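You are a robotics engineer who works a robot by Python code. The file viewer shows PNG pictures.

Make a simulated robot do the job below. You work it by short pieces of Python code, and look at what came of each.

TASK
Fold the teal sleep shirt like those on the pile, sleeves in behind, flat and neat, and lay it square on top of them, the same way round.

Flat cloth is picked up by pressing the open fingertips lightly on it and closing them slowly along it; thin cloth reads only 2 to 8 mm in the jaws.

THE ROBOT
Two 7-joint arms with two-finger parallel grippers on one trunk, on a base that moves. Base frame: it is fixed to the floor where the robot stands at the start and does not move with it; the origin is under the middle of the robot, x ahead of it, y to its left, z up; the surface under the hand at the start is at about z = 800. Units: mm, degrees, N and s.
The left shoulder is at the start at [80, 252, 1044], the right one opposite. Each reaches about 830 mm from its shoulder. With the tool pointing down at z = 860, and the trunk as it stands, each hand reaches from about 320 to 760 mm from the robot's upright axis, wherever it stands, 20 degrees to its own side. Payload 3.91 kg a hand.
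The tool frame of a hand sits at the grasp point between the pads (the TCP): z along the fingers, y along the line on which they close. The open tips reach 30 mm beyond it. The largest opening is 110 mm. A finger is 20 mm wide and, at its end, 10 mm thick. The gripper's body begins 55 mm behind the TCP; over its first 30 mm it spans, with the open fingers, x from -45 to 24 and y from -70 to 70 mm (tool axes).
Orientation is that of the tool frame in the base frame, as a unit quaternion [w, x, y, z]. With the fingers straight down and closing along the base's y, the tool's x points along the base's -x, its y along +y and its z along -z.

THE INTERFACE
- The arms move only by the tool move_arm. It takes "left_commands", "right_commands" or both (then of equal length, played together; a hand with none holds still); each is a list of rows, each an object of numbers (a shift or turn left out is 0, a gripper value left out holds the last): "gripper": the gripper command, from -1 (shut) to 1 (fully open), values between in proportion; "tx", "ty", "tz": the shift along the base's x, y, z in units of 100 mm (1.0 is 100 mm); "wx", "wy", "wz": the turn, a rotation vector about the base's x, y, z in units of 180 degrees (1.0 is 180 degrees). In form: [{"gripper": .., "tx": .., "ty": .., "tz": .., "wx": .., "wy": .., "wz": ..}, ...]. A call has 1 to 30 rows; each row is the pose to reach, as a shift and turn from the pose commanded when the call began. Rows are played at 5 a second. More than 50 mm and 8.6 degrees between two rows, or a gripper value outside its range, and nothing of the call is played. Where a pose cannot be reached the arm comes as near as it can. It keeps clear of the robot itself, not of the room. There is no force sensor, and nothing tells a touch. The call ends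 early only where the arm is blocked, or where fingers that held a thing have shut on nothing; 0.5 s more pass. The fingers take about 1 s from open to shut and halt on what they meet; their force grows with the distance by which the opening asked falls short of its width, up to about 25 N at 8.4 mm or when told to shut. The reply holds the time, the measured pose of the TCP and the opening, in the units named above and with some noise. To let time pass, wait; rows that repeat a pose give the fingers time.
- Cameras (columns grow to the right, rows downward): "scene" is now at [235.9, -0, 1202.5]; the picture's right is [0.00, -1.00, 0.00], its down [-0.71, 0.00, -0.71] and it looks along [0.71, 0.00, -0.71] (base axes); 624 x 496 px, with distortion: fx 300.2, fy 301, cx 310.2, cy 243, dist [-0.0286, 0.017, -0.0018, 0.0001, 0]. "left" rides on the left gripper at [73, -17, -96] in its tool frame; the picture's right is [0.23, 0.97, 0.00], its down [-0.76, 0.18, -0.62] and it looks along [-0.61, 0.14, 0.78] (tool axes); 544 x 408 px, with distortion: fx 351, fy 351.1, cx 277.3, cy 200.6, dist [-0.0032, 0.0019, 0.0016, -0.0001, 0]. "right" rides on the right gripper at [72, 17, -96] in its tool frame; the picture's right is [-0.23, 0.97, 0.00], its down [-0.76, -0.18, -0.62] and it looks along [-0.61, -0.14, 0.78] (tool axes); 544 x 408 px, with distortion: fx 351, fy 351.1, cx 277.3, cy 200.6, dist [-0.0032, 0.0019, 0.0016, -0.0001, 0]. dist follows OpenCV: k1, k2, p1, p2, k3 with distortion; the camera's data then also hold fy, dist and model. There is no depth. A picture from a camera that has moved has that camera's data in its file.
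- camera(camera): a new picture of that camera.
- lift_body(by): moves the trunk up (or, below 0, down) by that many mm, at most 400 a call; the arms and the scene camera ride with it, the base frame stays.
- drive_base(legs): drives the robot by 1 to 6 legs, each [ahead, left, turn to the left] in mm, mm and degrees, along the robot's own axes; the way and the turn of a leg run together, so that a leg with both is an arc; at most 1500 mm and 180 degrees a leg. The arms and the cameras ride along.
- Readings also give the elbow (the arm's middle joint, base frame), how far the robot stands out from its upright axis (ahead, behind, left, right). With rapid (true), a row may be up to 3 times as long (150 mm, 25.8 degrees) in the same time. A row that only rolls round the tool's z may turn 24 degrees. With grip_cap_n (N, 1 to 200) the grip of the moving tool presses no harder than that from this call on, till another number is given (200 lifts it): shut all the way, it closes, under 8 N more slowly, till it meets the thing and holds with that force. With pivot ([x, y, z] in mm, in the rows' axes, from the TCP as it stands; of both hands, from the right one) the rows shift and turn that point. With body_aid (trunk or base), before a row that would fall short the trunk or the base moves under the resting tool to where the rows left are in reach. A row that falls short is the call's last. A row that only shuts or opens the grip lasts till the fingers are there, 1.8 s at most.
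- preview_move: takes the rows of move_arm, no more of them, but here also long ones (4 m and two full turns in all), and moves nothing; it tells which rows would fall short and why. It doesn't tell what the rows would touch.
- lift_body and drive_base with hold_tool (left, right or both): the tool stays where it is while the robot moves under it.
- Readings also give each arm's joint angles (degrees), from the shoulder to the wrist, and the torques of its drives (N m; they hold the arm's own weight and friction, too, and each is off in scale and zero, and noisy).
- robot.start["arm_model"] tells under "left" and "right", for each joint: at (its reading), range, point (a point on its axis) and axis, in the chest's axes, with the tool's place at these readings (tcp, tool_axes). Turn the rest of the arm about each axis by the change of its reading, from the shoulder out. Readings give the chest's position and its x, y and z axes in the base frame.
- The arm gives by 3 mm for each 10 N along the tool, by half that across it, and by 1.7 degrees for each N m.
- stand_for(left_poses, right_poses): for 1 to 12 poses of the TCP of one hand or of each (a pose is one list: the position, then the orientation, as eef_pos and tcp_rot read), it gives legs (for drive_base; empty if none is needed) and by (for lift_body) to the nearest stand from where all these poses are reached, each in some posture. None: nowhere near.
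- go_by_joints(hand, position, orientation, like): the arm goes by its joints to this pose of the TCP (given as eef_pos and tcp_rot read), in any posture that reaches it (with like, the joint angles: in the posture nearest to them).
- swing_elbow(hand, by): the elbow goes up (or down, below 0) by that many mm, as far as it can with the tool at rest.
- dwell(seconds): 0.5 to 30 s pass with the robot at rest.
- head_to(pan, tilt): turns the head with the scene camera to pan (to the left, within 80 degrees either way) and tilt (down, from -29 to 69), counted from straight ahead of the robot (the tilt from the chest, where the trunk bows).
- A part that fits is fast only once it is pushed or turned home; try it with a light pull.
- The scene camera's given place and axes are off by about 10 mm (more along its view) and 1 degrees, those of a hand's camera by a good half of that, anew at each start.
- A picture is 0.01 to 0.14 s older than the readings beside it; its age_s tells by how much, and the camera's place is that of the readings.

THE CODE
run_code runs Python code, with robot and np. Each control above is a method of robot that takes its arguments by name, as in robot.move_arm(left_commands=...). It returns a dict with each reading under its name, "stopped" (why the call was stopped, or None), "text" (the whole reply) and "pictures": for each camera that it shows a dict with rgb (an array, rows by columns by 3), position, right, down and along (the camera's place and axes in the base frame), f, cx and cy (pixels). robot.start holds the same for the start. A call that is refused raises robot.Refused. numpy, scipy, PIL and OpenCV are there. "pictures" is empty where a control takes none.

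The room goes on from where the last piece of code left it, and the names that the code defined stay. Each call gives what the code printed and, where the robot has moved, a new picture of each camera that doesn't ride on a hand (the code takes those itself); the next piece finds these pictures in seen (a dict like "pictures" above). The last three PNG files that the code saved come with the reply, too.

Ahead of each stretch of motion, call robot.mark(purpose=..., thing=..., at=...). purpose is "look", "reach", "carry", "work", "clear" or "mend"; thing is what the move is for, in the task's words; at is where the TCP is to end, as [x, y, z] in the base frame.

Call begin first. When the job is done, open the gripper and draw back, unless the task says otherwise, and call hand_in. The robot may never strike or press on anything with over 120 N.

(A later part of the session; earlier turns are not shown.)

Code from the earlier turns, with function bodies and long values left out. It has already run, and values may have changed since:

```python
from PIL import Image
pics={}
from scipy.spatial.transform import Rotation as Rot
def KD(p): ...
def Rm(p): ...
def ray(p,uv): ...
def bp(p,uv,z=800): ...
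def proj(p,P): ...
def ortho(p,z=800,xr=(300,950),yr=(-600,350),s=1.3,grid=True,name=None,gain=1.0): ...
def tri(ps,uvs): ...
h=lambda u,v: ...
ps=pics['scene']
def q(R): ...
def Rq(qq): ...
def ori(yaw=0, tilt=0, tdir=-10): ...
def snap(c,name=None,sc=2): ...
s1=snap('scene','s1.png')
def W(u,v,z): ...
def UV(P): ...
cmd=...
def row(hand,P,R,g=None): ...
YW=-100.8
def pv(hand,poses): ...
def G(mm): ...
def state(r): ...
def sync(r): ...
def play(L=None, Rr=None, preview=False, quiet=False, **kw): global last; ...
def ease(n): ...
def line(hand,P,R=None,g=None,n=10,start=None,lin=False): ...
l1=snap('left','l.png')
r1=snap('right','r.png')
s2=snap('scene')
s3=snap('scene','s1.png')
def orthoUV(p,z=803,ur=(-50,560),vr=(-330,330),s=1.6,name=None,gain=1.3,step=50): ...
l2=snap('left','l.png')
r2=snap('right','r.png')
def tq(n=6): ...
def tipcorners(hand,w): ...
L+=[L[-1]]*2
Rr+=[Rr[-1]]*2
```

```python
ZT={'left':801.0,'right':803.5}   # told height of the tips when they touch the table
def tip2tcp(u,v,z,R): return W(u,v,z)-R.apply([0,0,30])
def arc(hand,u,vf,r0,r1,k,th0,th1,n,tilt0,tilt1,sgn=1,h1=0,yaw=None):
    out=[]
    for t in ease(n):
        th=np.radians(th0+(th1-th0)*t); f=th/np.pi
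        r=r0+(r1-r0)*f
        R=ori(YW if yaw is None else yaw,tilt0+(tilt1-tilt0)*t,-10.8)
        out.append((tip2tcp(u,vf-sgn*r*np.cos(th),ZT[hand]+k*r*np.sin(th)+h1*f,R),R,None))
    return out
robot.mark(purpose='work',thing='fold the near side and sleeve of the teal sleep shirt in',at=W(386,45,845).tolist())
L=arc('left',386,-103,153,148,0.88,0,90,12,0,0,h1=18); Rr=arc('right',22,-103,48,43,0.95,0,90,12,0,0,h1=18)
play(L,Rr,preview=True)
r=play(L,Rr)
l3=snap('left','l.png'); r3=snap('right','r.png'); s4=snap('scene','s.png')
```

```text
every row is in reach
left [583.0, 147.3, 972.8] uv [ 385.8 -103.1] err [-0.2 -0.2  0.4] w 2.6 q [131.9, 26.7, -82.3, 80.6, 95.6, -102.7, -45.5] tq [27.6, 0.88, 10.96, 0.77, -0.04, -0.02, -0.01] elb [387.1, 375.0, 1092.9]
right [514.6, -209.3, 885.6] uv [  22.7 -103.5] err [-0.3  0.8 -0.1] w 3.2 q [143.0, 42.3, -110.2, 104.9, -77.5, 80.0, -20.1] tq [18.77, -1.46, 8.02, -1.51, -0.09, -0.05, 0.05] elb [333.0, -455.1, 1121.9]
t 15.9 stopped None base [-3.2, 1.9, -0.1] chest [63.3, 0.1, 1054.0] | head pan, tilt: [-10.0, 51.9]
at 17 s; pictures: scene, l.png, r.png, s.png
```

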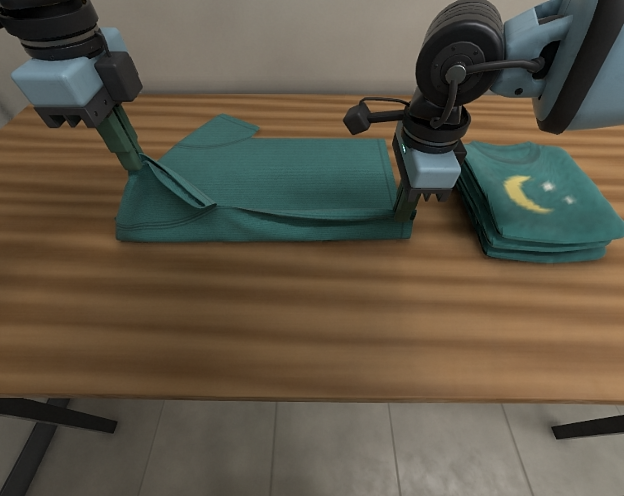

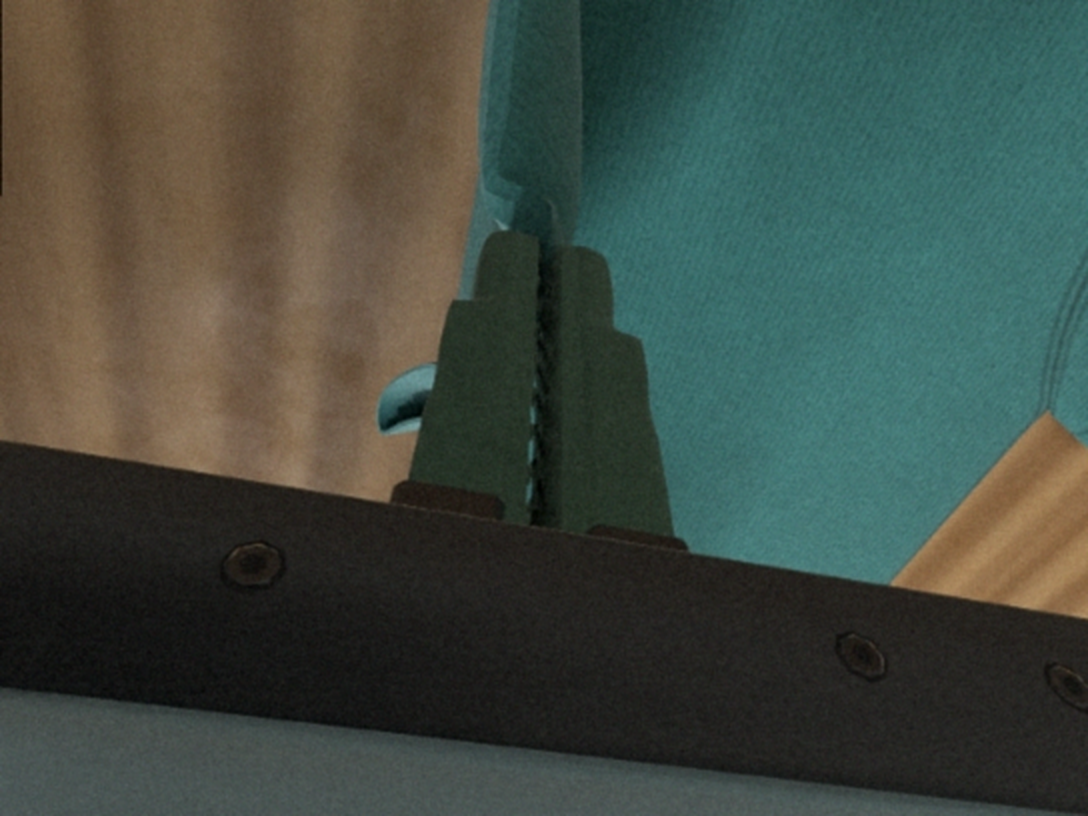

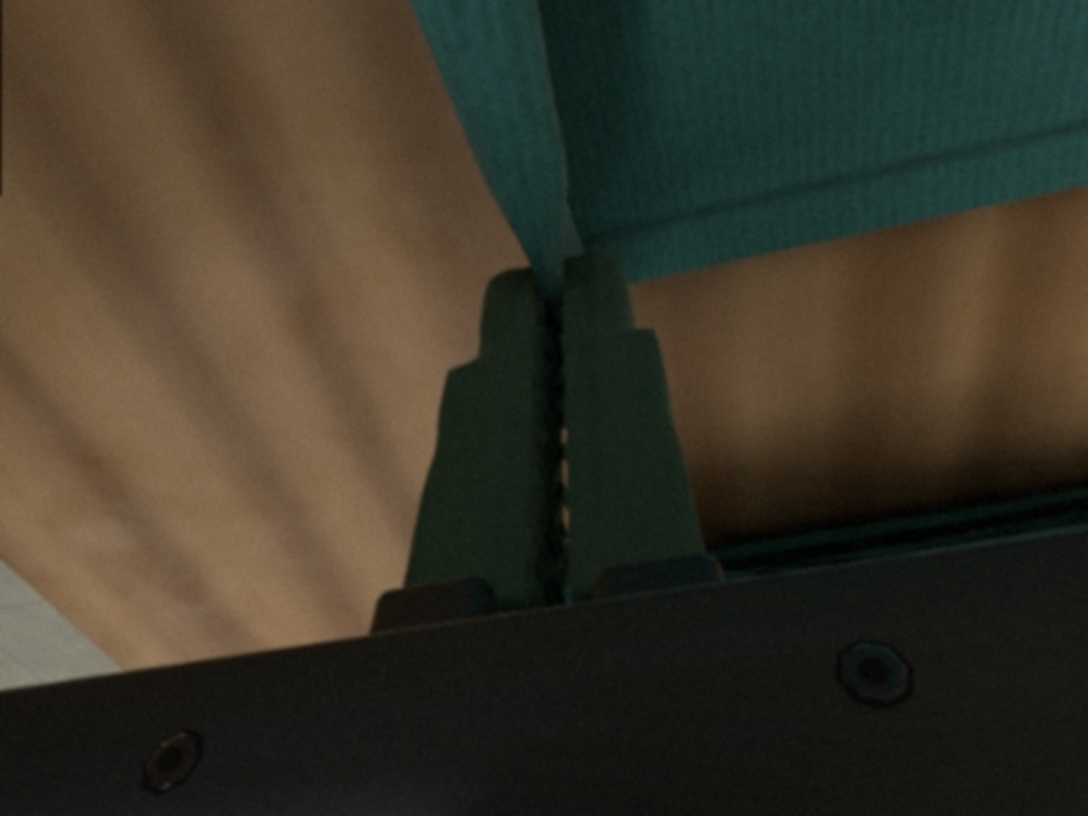

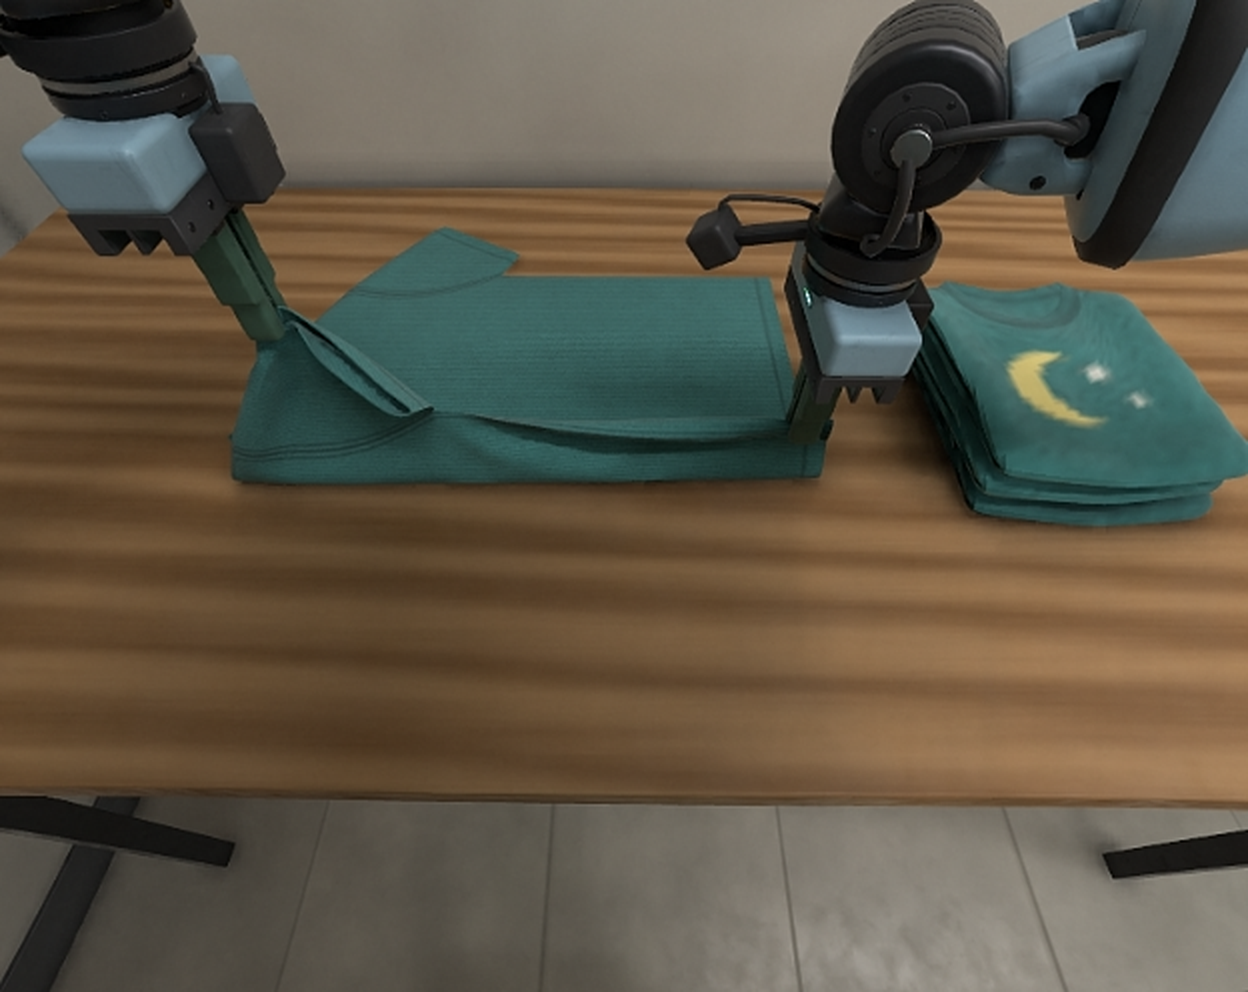

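```python
r=robot.drive_base(legs=[[150,-14,-10.7]],hold_tool='both'); state(r); last=r
print(r['text'])
s5=snap('scene','s.png'); l4=snap('left','l.png')
print('base uv',UV(r['robot x, y, heading'][:2]))
orthoUV(s4,858,(-350,-50),(-200,150),2.5,name='o.png',gain=1.5);
```

```text
left [584.1, 147.1, 972.5] uv [ 385.8 -102. ] err [ 0.9 -0.4  0.1] w 2.6 q [131.3, 59.3, -75.5, 127.7, 106.7, -104.2, -18.8] tq [17.74, -1.05, 9.95, -0.38, 0.07, -0.1, 0.12] elb [512.9, 435.9, 1079.0]
right [515.4, -209.6, 885.3] uv [  22.6 -102.6] err [ 0.5  0.5 -0.4] w 3.2 q [144.4, 33.1, -106.5, 125.8, -78.2, 76.2, -1.0] tq [16.3, -0.18, 7.05, -1.57, -0.14, -0.04, 0.08] elb [424.0, -497.0, 1142.9]
t 20.2 stopped None base [150.2, -26.7, -10.9] chest [210.8, -39.6, 1055.4] | head pan, tilt: [-10.1, 51.9]
time: 20.2
left_eef_pos: [584.1, 147.1, 972.5]
left_tcp_rot: [-0.001, 0.769, 0.639, 0.001]
left_gripper_width: 2.6
left_joint angles: [131.3, 59.3, -75.5, 127.7, 106.7, -104.2, -18.8]
left_joint torques: [17.74, -1.05, 9.95, -0.38, 0.07, -0.1, 0.12]
left_elbow: [512.9, 435.9, 1079.0]
right_eef_pos: [515.4, -209.6, 885.3]
right_tcp_rot: [0.001, 0.772, 0.635, 0.001]
right_gripper_width: 3.2
right_joint angles: [144.4, 33.1, -106.5, 125.8, -78.2, 76.2, -1.0]
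right_joint torques: [16.3, -0.18, 7.05, -1.57, -0.14, -0.04, 0.08]
right_elbow: [424.0, -497.0, 1142.9]
trunk travel left (down, up): [-306.0, 208.0]
robot x, y, heading: [150.2, -26.7, -10.9]
stands out: [450.0, 320.0, 590.0, 480.0]
chest position: [210.8, -39.6, 1055.4]
chest axes: [[0.8214, -0.1556, -0.5488], [0.1862, 0.9825, 0.0001], [0.5391, -0.1023, 0.836]]
head pan, tilt: [-10.1, 51.9]
base uv [ 133.79433926 -495.64988125]
at 21 s; pictures: scene, s.png, l.png, o.png
```

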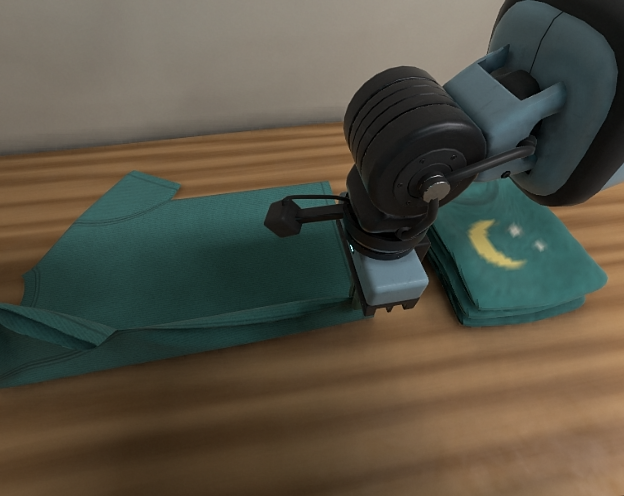

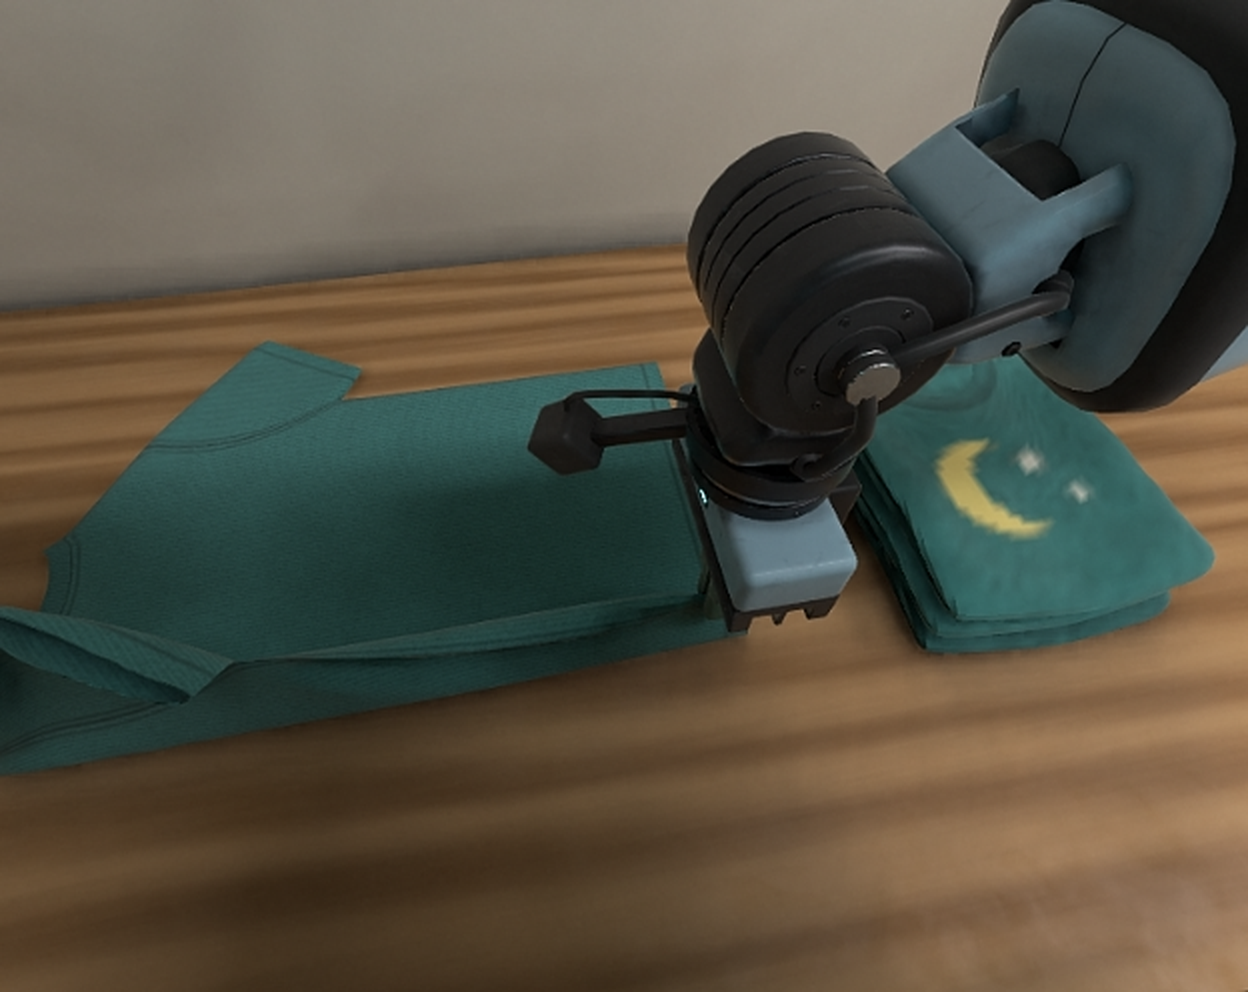

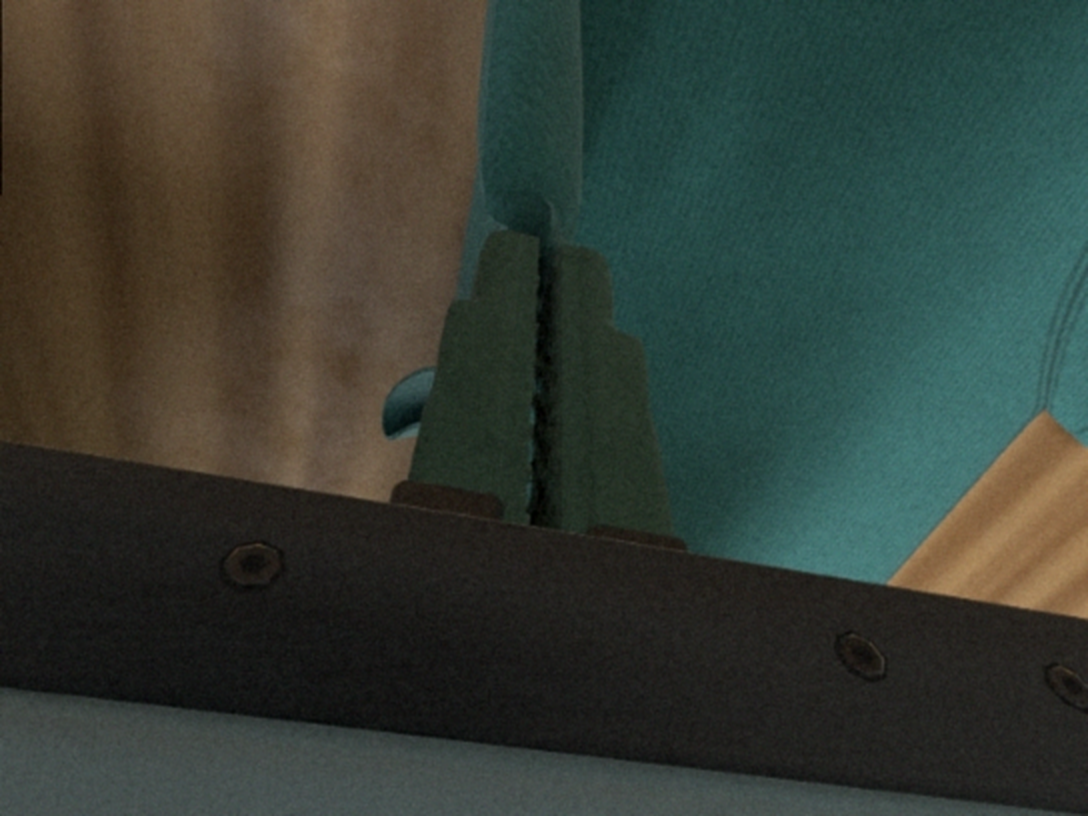

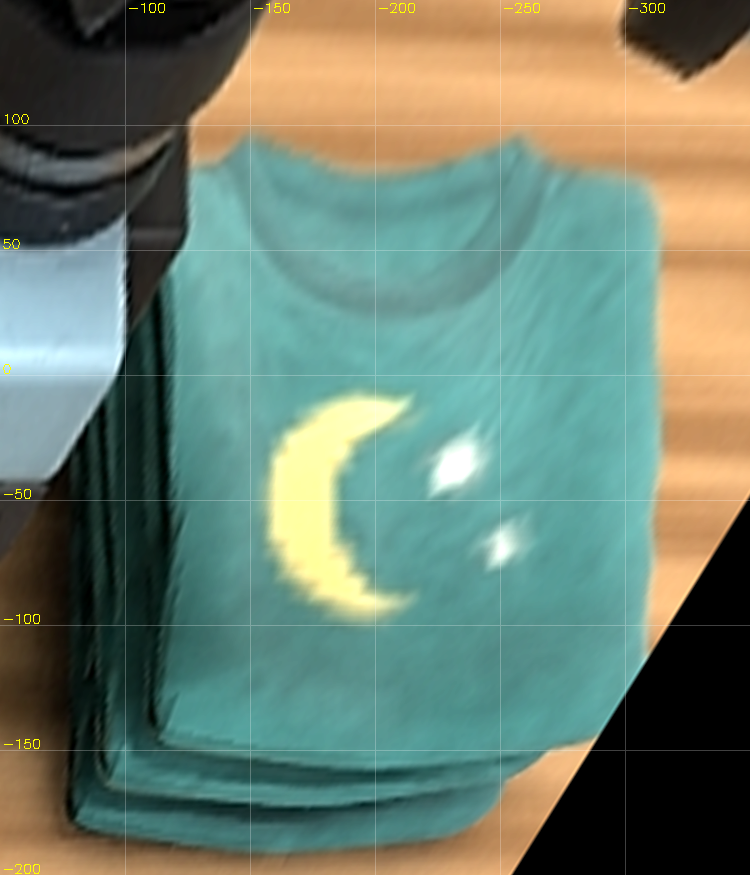

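```python
sync(r)
L=arc('left',386,-103,153,146,0.88,90,180,12,0,-35,h1=18); Rr=arc('right',22,-103,48,45,0.95,90,180,12,0,-35,h1=18)
play(L,Rr,preview=True)
r=play(L,Rr)
l3=snap('left','l.png'); r3=snap('right','r.png'); s4b=snap('scene','s.png')
```

```text
every row is in reach
left [743.6, 117.0, 843.6] uv [386.1  60.3] err [0.1 0.1 0. ] w 2.6 q [124.4, 27.6, -102.0, 58.5, 114.8, -110.9, -57.9] tq [28.8, -0.26, 9.75, 0.24, 0.48, -0.52, 0.01] elb [601.2, 273.0, 1045.1]
right [576.6, -221.8, 846.4] uv [ 22.  -40.2] err [ 0.5 -0.1  0.3] w 3.2 q [129.1, 23.7, -106.0, 86.5, -53.3, 94.7, -31.1] tq [20.08, -0.55, 7.55, -1.07, 0.44, 0.21, 0.01] elb [471.0, -453.9, 1069.1]
t 23.3 stopped None base [150.3, -26.7, -10.9] chest [211.2, -39.5, 1056.1] | head pan, tilt: [-10.1, 51.9]
at 24 s; pictures: scene, l.png, r.png, s.png
```

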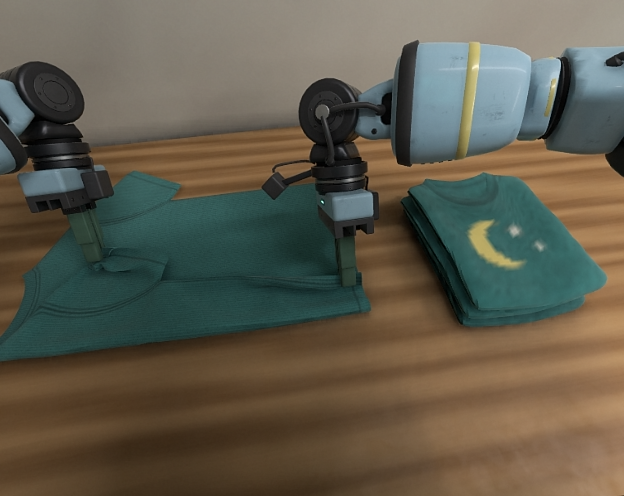

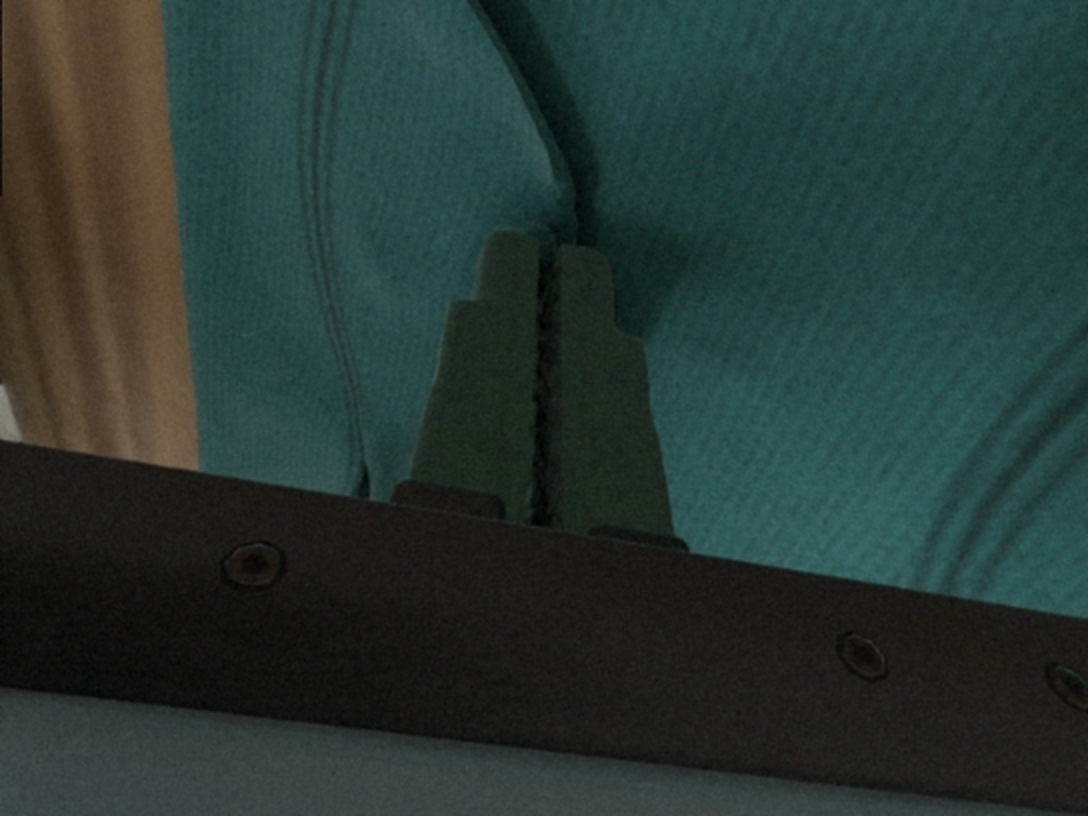

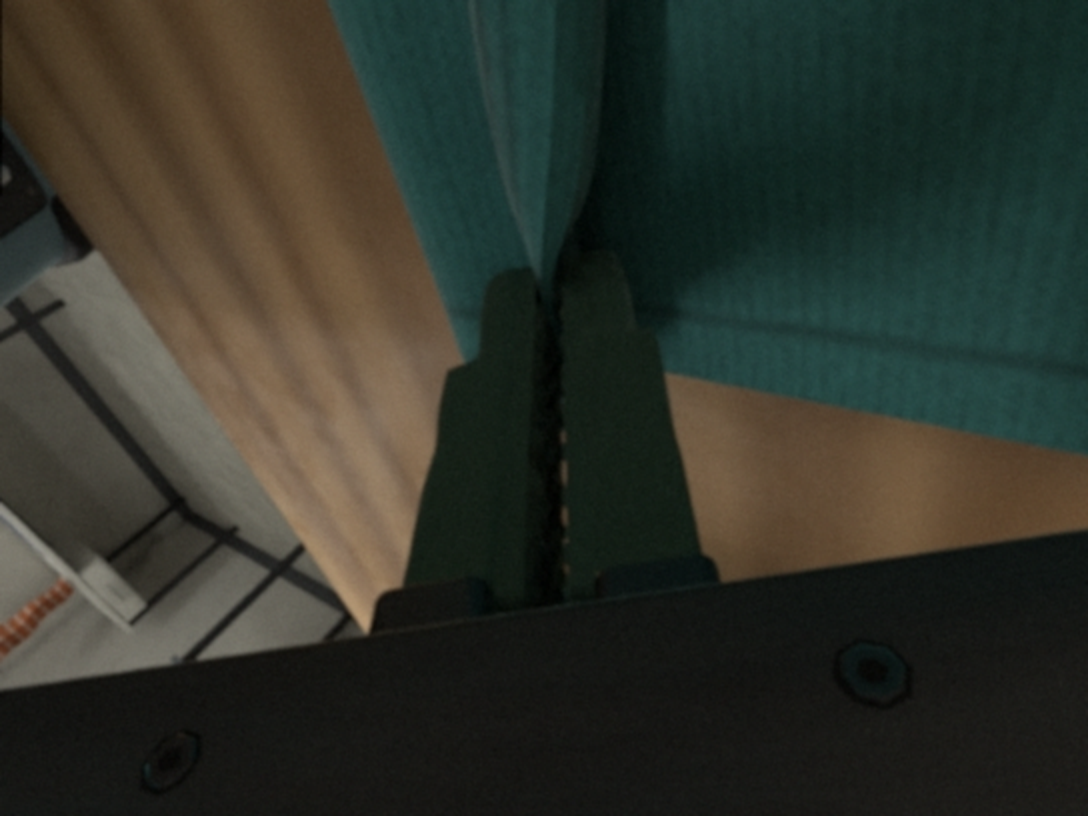

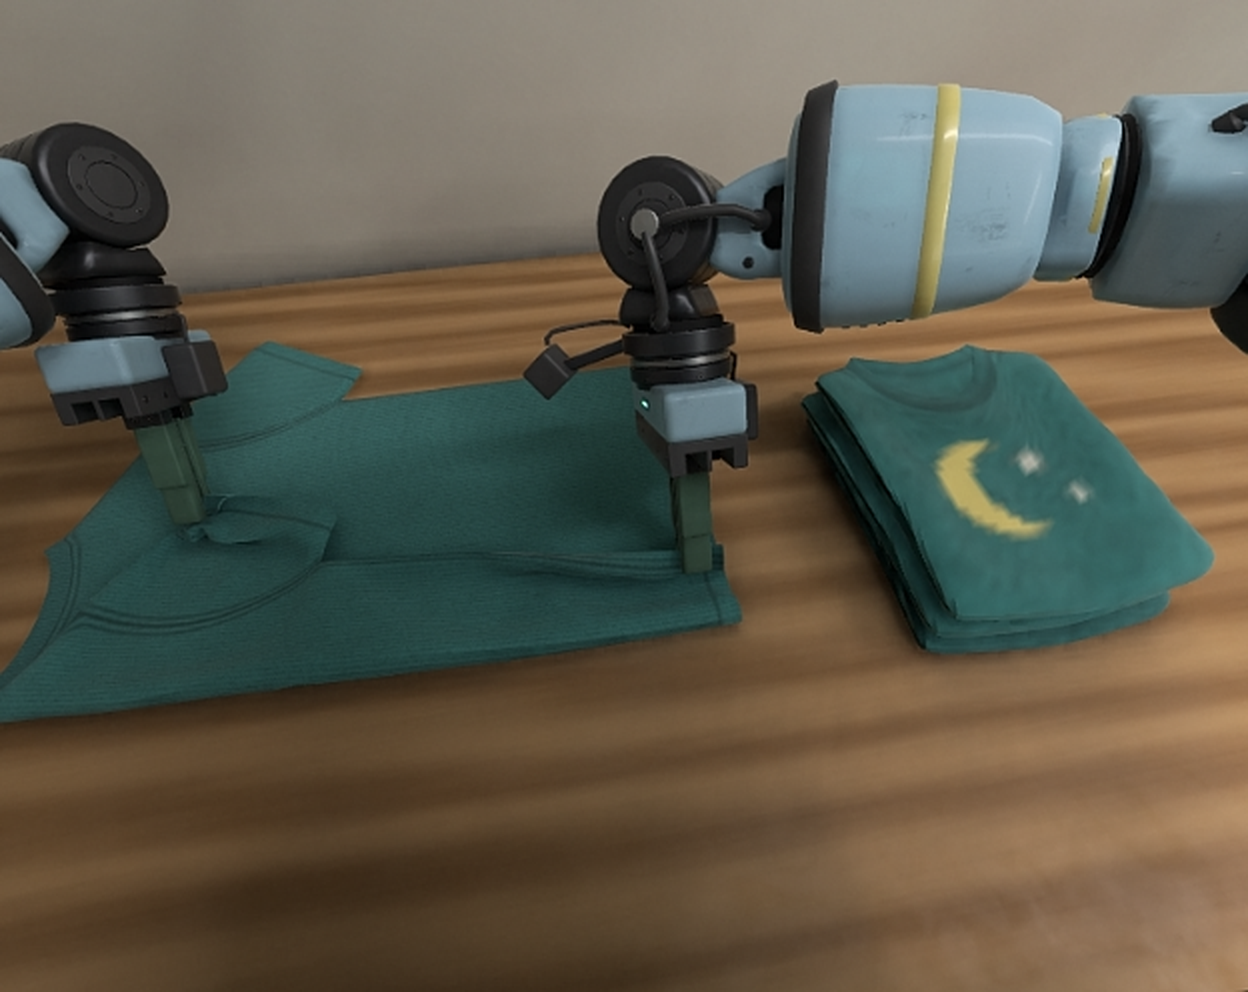

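```python
orthoUV(s4b,806,(-50,560),(-200,330),1.9,name='o.png',gain=1.6);
a=orthoUV(l3,806,(250,520),(-150,150),2,gain=1.6);b=orthoUV(r3,806,(-50,120),(-150,150),2,gain=1.6)
Image.fromarray(np.hstack([a,b])).save('o2.png')
```

```text
at 24 s; pictures: o.png, o2.png
```

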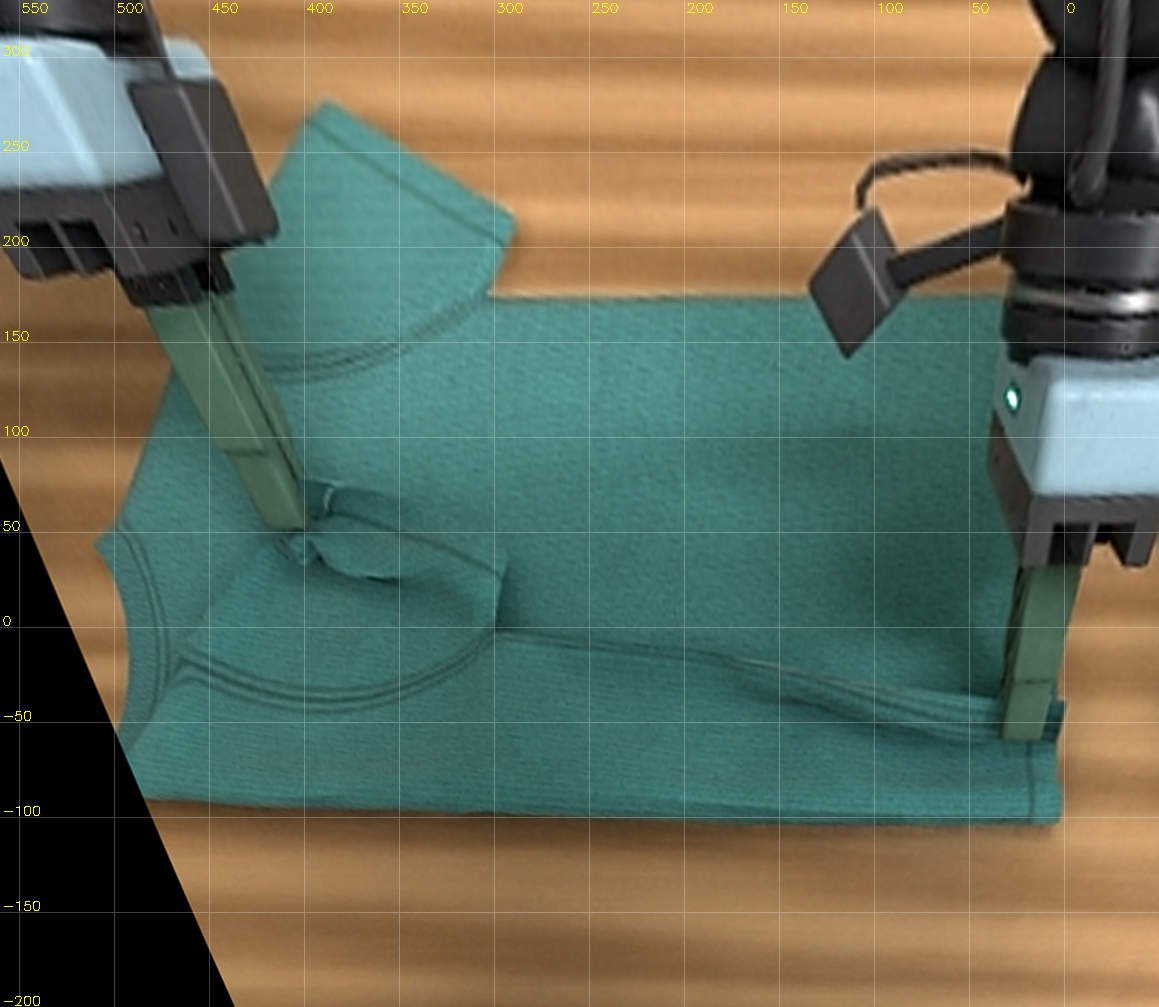

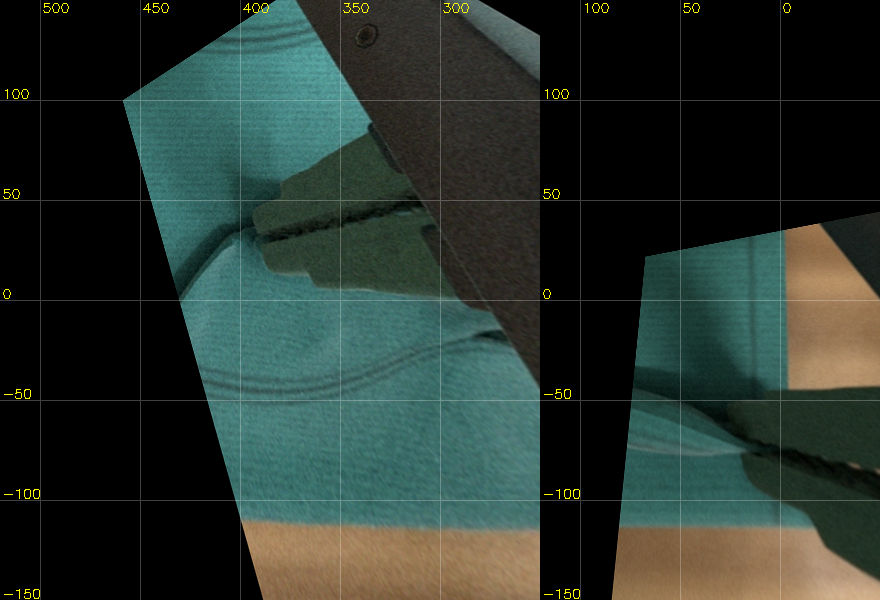

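```python
ims=[orthoUV(p,804,(-50,560),(-130,330),1.5,gain=1.6) for p in (s2,s4,s5,s4b)]
Image.fromarray(np.vstack([np.hstack(ims[:2]),np.hstack(ims[2:])])).save('o.png')
```

```text
at 24 s; pictures: o.png
```

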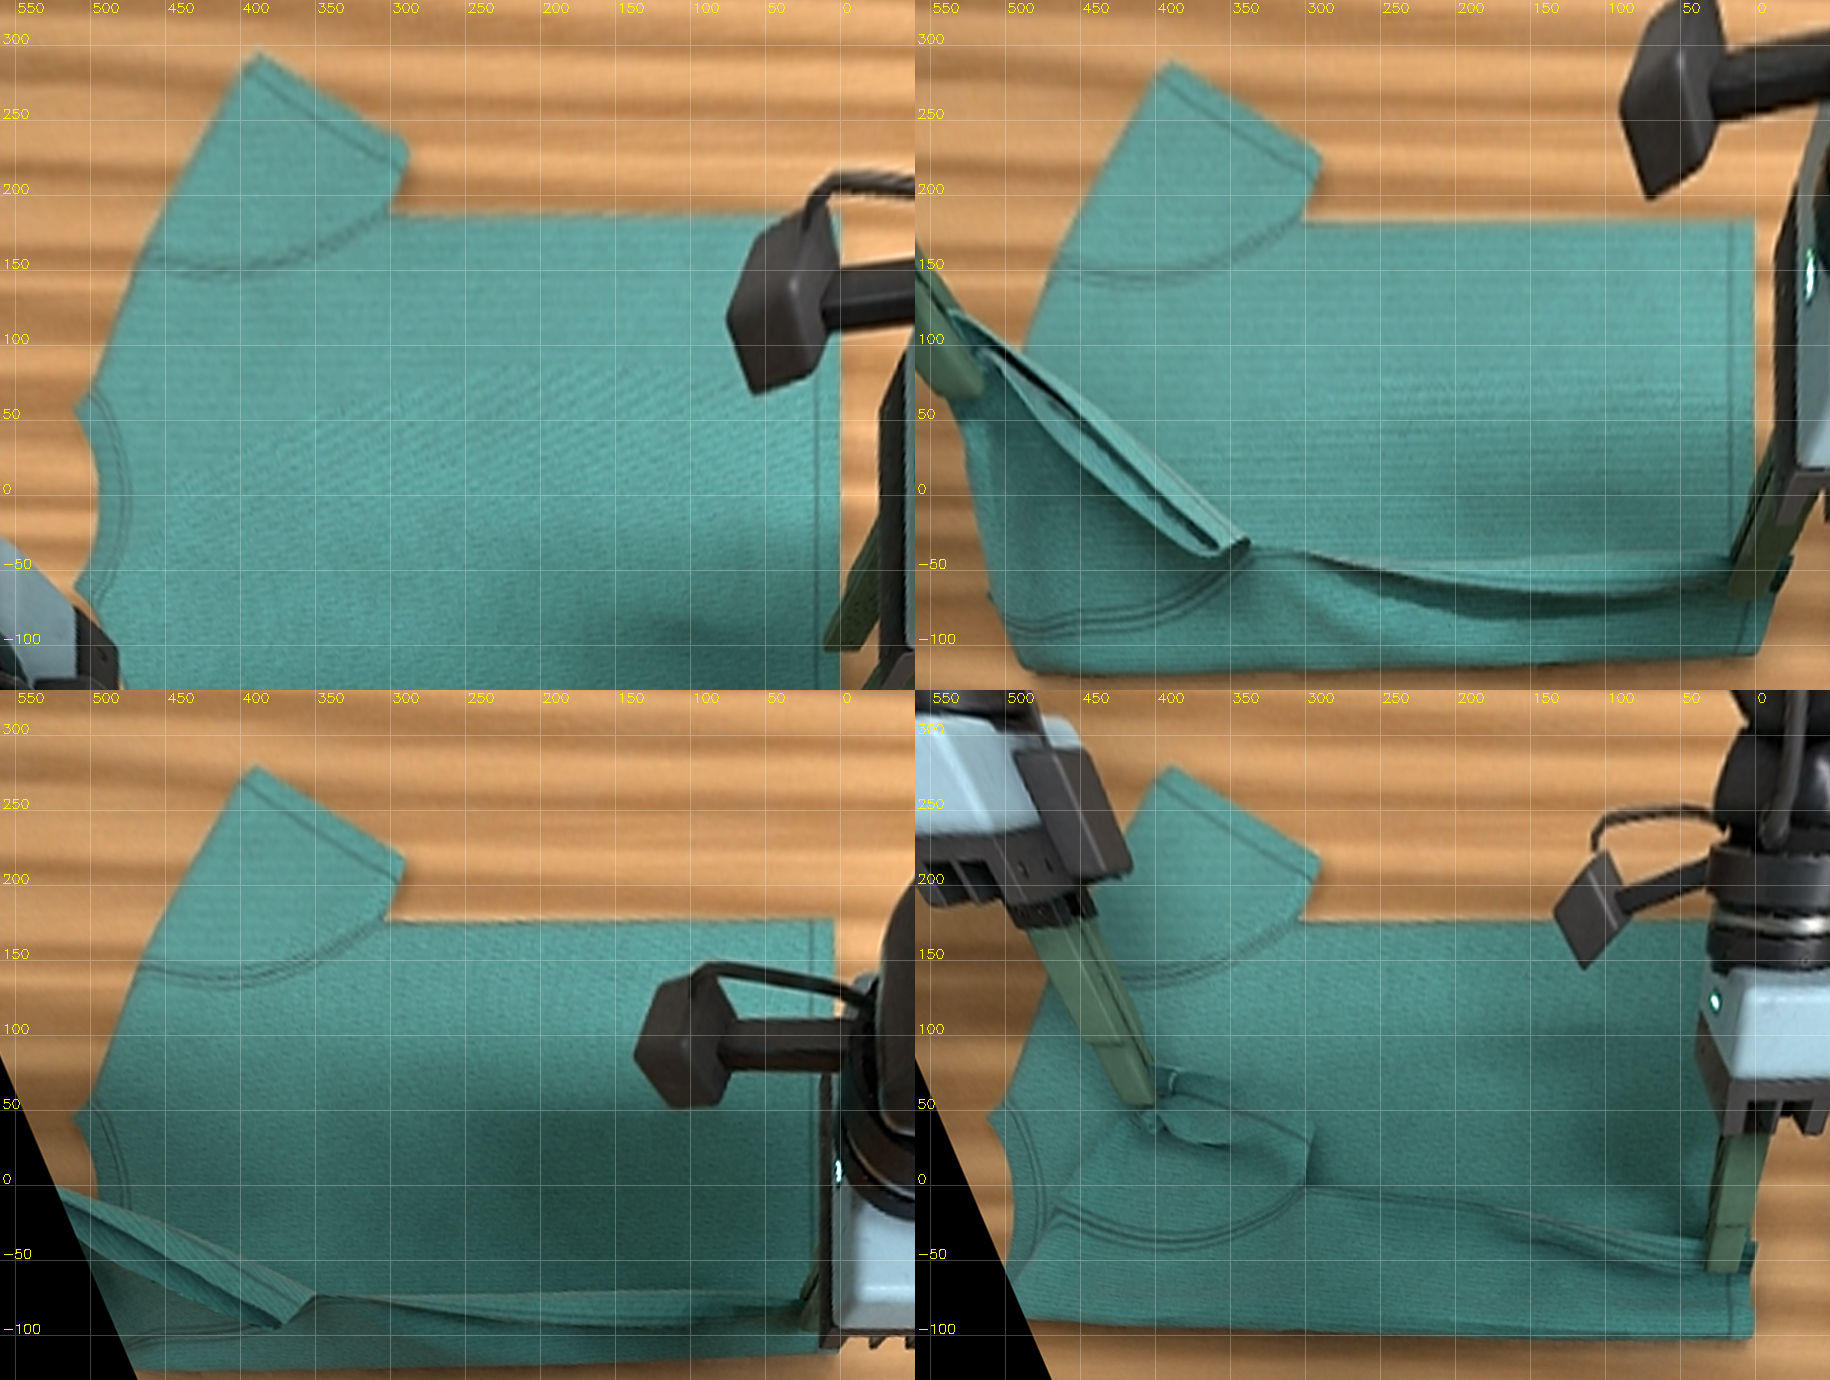

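```python
from scipy.optimize import least_squares
obs=[]
def add(cam,p,**k):
    for n,uv in k.items(): obs.append((cam,p,n,np.array(h(*uv))))
add('scene',ps,nh=(927,693),fh=(874,387),na=(520,627),fa=(617,358),ns2=(523,678),fs1=(566,309),fs2=(631,342),Pbig=(1238,531))
add('scene',s1,nh=(895,648),fh=(839,350),na=(495,603),fa=(583,330),ns2=(499,651),fs1=(529,281),fs2=(597,313),fc=(366,383),Psm=(1232,510),Pbig=(1187,478),Pmt=(1149,452),Pmb=(1199,529))
add('scene',s3,nh=(716,297),na=(310,387),ns2=(333,428),fa=(283,41),fc=(26,186),nc=(11,301),Psm=(995,62),Pbig=(954,39),Pmt=(920,21),Pmb=(964,92))
add('right',pics['right'],nh=(565,142),fh=(584,574),Psm=(147,393))
add('left',pics['left'],ns2=(420,205),na=(426,268),nc=(633,502))
add('right',r1,nh=(563,271)); add('right',r2,nh=(527,401))
add('left',l1,ns2=(626,442),tip=(521,146)); add('left',l2,tip=(491,286))
add('scene',s4,fhB=(771,278),faB=(499,276),fs1B=(445,228),fs2B=(519,256),Psm=(1138,400),Pbig=(1096,373),Pmt=(1061,353),Pmb=(1104,422))
add('scene',s5,fhB=(657,362),faB=(341,400),fs1B=(267,341),fs2B=(361,368),Psm=(1079,491),Pbig=(1029,461),Pmt=(989,439),Pmb=(1051,522))
names=sorted({o[2] for o in obs})
def corr(p,d):
    Rc=Rm(p); q_=dict(p); q_['position']=np.array(p['position'])+d[:3]@Rc
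    Rn=Rot.from_rotvec(np.radians(d[3:])).as_matrix().T@Rc
    q_['right'],q_['down'],q_['along']=Rn; return q_
X0=[]
for n in names:
    o=[o for o in obs if o[2]==n][0]; X0.append(bp(o[1],o[3],860 if n[0]=='P' else 804)[0])
ci={'scene':0,'left':1,'right':2}
Rt=ori(YW)
def tipP(P,y,x): return P+Rt.apply([x,y,30])
fo=[('left',l2,tipP(np.array([413.2,179.6,838.1]),-26.5,10),h(420,210)),('left',l2,tipP(np.array([413.2,179.6,838.1]),26.5,10),h(673,270)),('left',l2,tipP(np.array([413.2,179.6,838.1]),26.5,-10),h(645,343)),
    ('right',r2,tipP(np.array([449.2,-197.6,837.6]),-26.5,10),h(421,292)),('right',r2,tipP(np.array([449.2,-197.6,837.6]),-26.5,-10),h(453,368)),('right',r2,tipP(np.array([449.2,-197.6,837.6]),26.5,10),h(688,232))]
def res(x):
    D=x[:18].reshape(3,6); X=x[18:-2].reshape(-1,3); out=[]
    for cam,p,n,uv in obs:
        pc=corr(p,D[ci[cam]])
        if p is s5: pc['position']=pc['position']+np.r_[x[-2:],0]
        out+=list((proj(pc,X[names.index(n)])[0]-uv)/(0.7 if cam=='scene' else 2.5))
    for cam,p,P,uv in fo: out+=list((proj(corr(p,D[ci[cam]]),P)[0]-uv)/4)
    out+=list(D[0]/[6,6,10,.7,.7,.7])+list(D[1]/[4,4,6,.5,.5,.5])+list(D[2]/[4,4,6,.5,.5,.5])+list(x[-2:]/2)
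    out+=[(X[i,2]-804)/1.5 for i,n in enumerate(names) if n[0]!='P']
    return np.array(out)
sol=least_squares(res,np.r_[np.zeros(18),np.ravel(X0),0,0],loss='soft_l1')
Dc=sol.x[:18].reshape(3,6); print(Dc.round(2),sol.x[-2:],np.sqrt(np.mean(sol.fun**2)))
for n,X in zip(names,sol.x[18:-2].reshape(-1,3)): print(n,UV(X).round(1),X[2].round(1))
def C(p,cam='scene'): return corr(p,Dc[ci[cam]])
orthoUV(C(s4b),808,(-350,560),(-200,330),1.9,name='o.png',gain=1.6);
```

```text
[[ 3.2  -7.58  7.04 -0.74  0.19  0.26]
 [ 4.33  3.55 -3.97 -0.5  -0.51 -0.19]
 [-1.67 -1.67  5.77 -0.09 -0.    0.31]] [-0.21146898 -0.6980321 ] 0.5456495710417939
Pbig [-226.7  -42.3] 861.2
Pmb [-215.1  -90.7] 855.9
Pmt [-208.8  -18.5] 862.3
Psm [-245.4  -73. ] 860.9
fa [289.4 181. ] 804.1
faB [295.3 174.8] 803.8
fc [498.9  56.7] 804.0
fh [ -2.3 178.3] 804.2
fhB [ -2.8 172.8] 804.0
fs1 [374.9 281.4] 804.0
fs1B [376.3 274.3] 804.1
fs2 [277.5 218.8] 804.0
fs2B [279.4 215.4] 803.9
na [ 293.8 -183.4] 803.7
nc [501.3 -56.6] 803.9
nh [  -1.1 -183.5] 804.3
ns2 [ 280.4 -221.5] 804.1
tip [ 380.9 -285.9] 804.2
at 24 s; pictures: o.png
```

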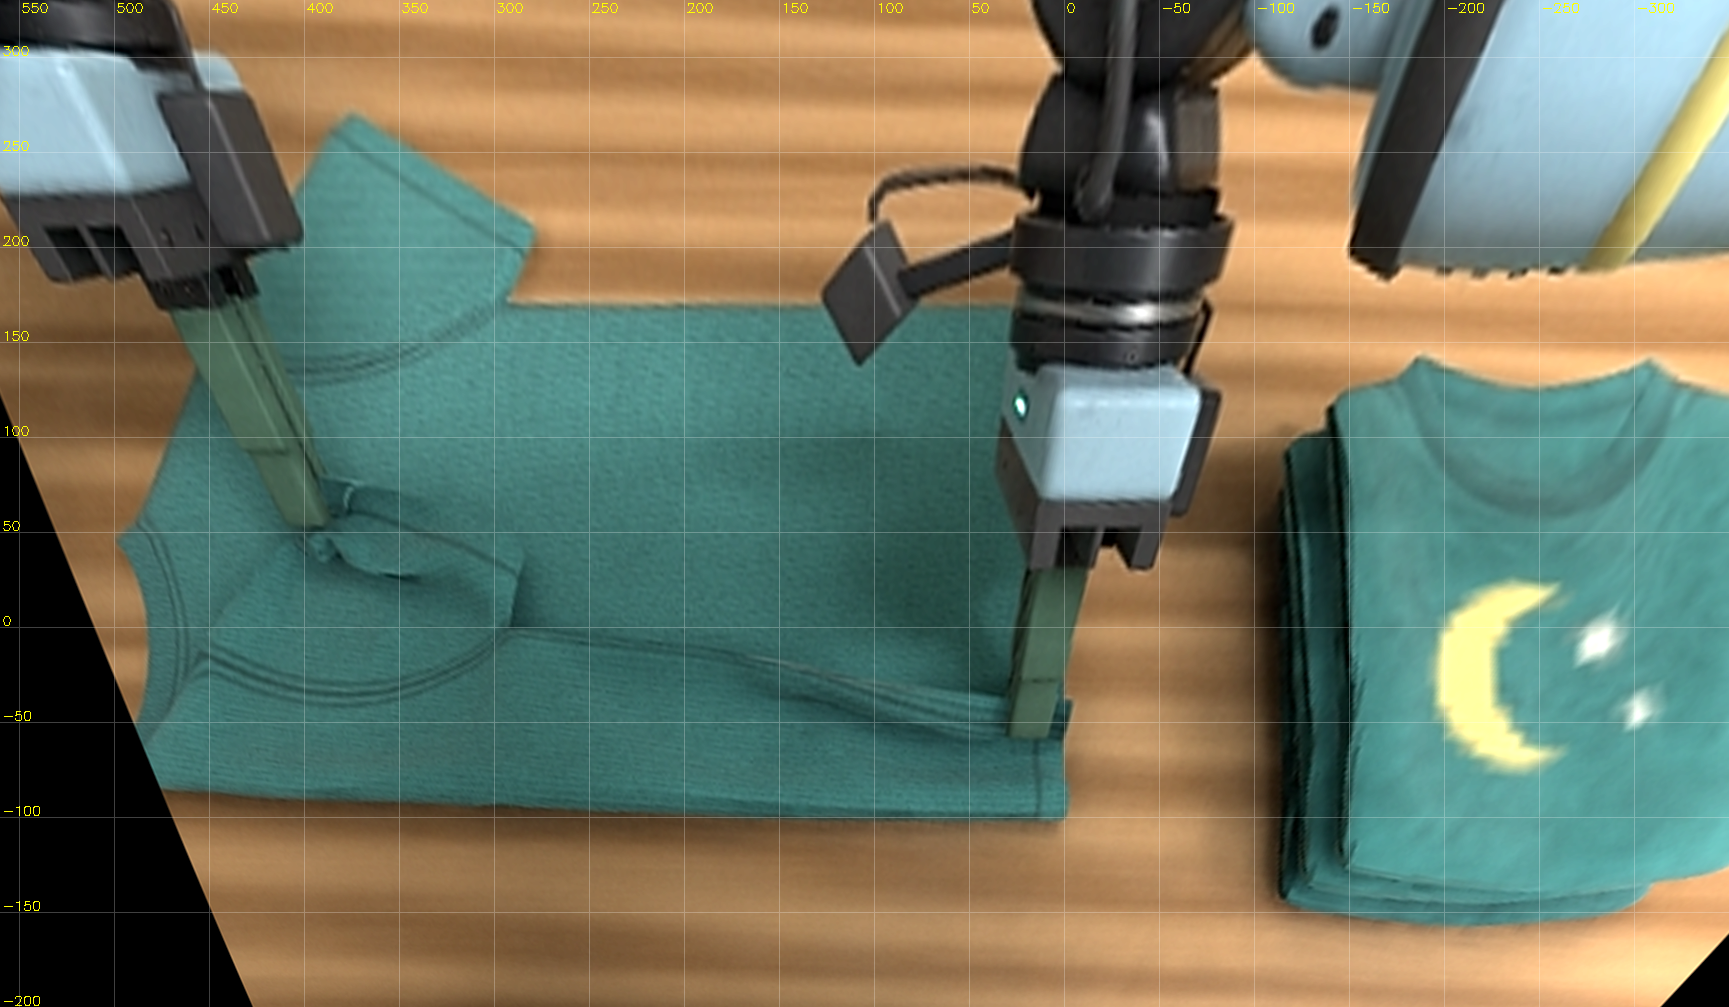

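```python
ims=[orthoUV(C(p,c),853,(-340,-60),(-200,130),2.2,gain=1.6,step=20) for p,c in ((s4,'scene'),(s4b,'scene'),(pics['right'],'right'))]
Image.fromarray(np.hstack(ims)).save('o.png')
for n,a,b in [('collarL',(944,283),(851,358)),('collarR',(1061,284),(969,346)),('nearL',(1003,474),(955,612)),('farR',(1130,297),(1040,355)),('botL',(972,513),(927,650))]:
    X,e=tri([C(s4),C(s4b)],[h(*a),h(*b)]); print(n,UV(X).round(),X[2],e)
```

```text
collarL [-154.   99.] 848.6 [np.float64(0.3), np.float64(0.3)]
collarR [-261.   92.] 852.7 [np.float64(1.0), np.float64(1.0)]
nearL [-124. -136.] 845.8 [np.float64(0.2), np.float64(0.2)]
farR [-314.   68.] 854.9 [np.float64(1.3), np.float64(1.3)]
botL [-116. -144.] 807.3 [np.float64(0.9), np.float64(0.9)]
at 24 s; pictures: o.png
```

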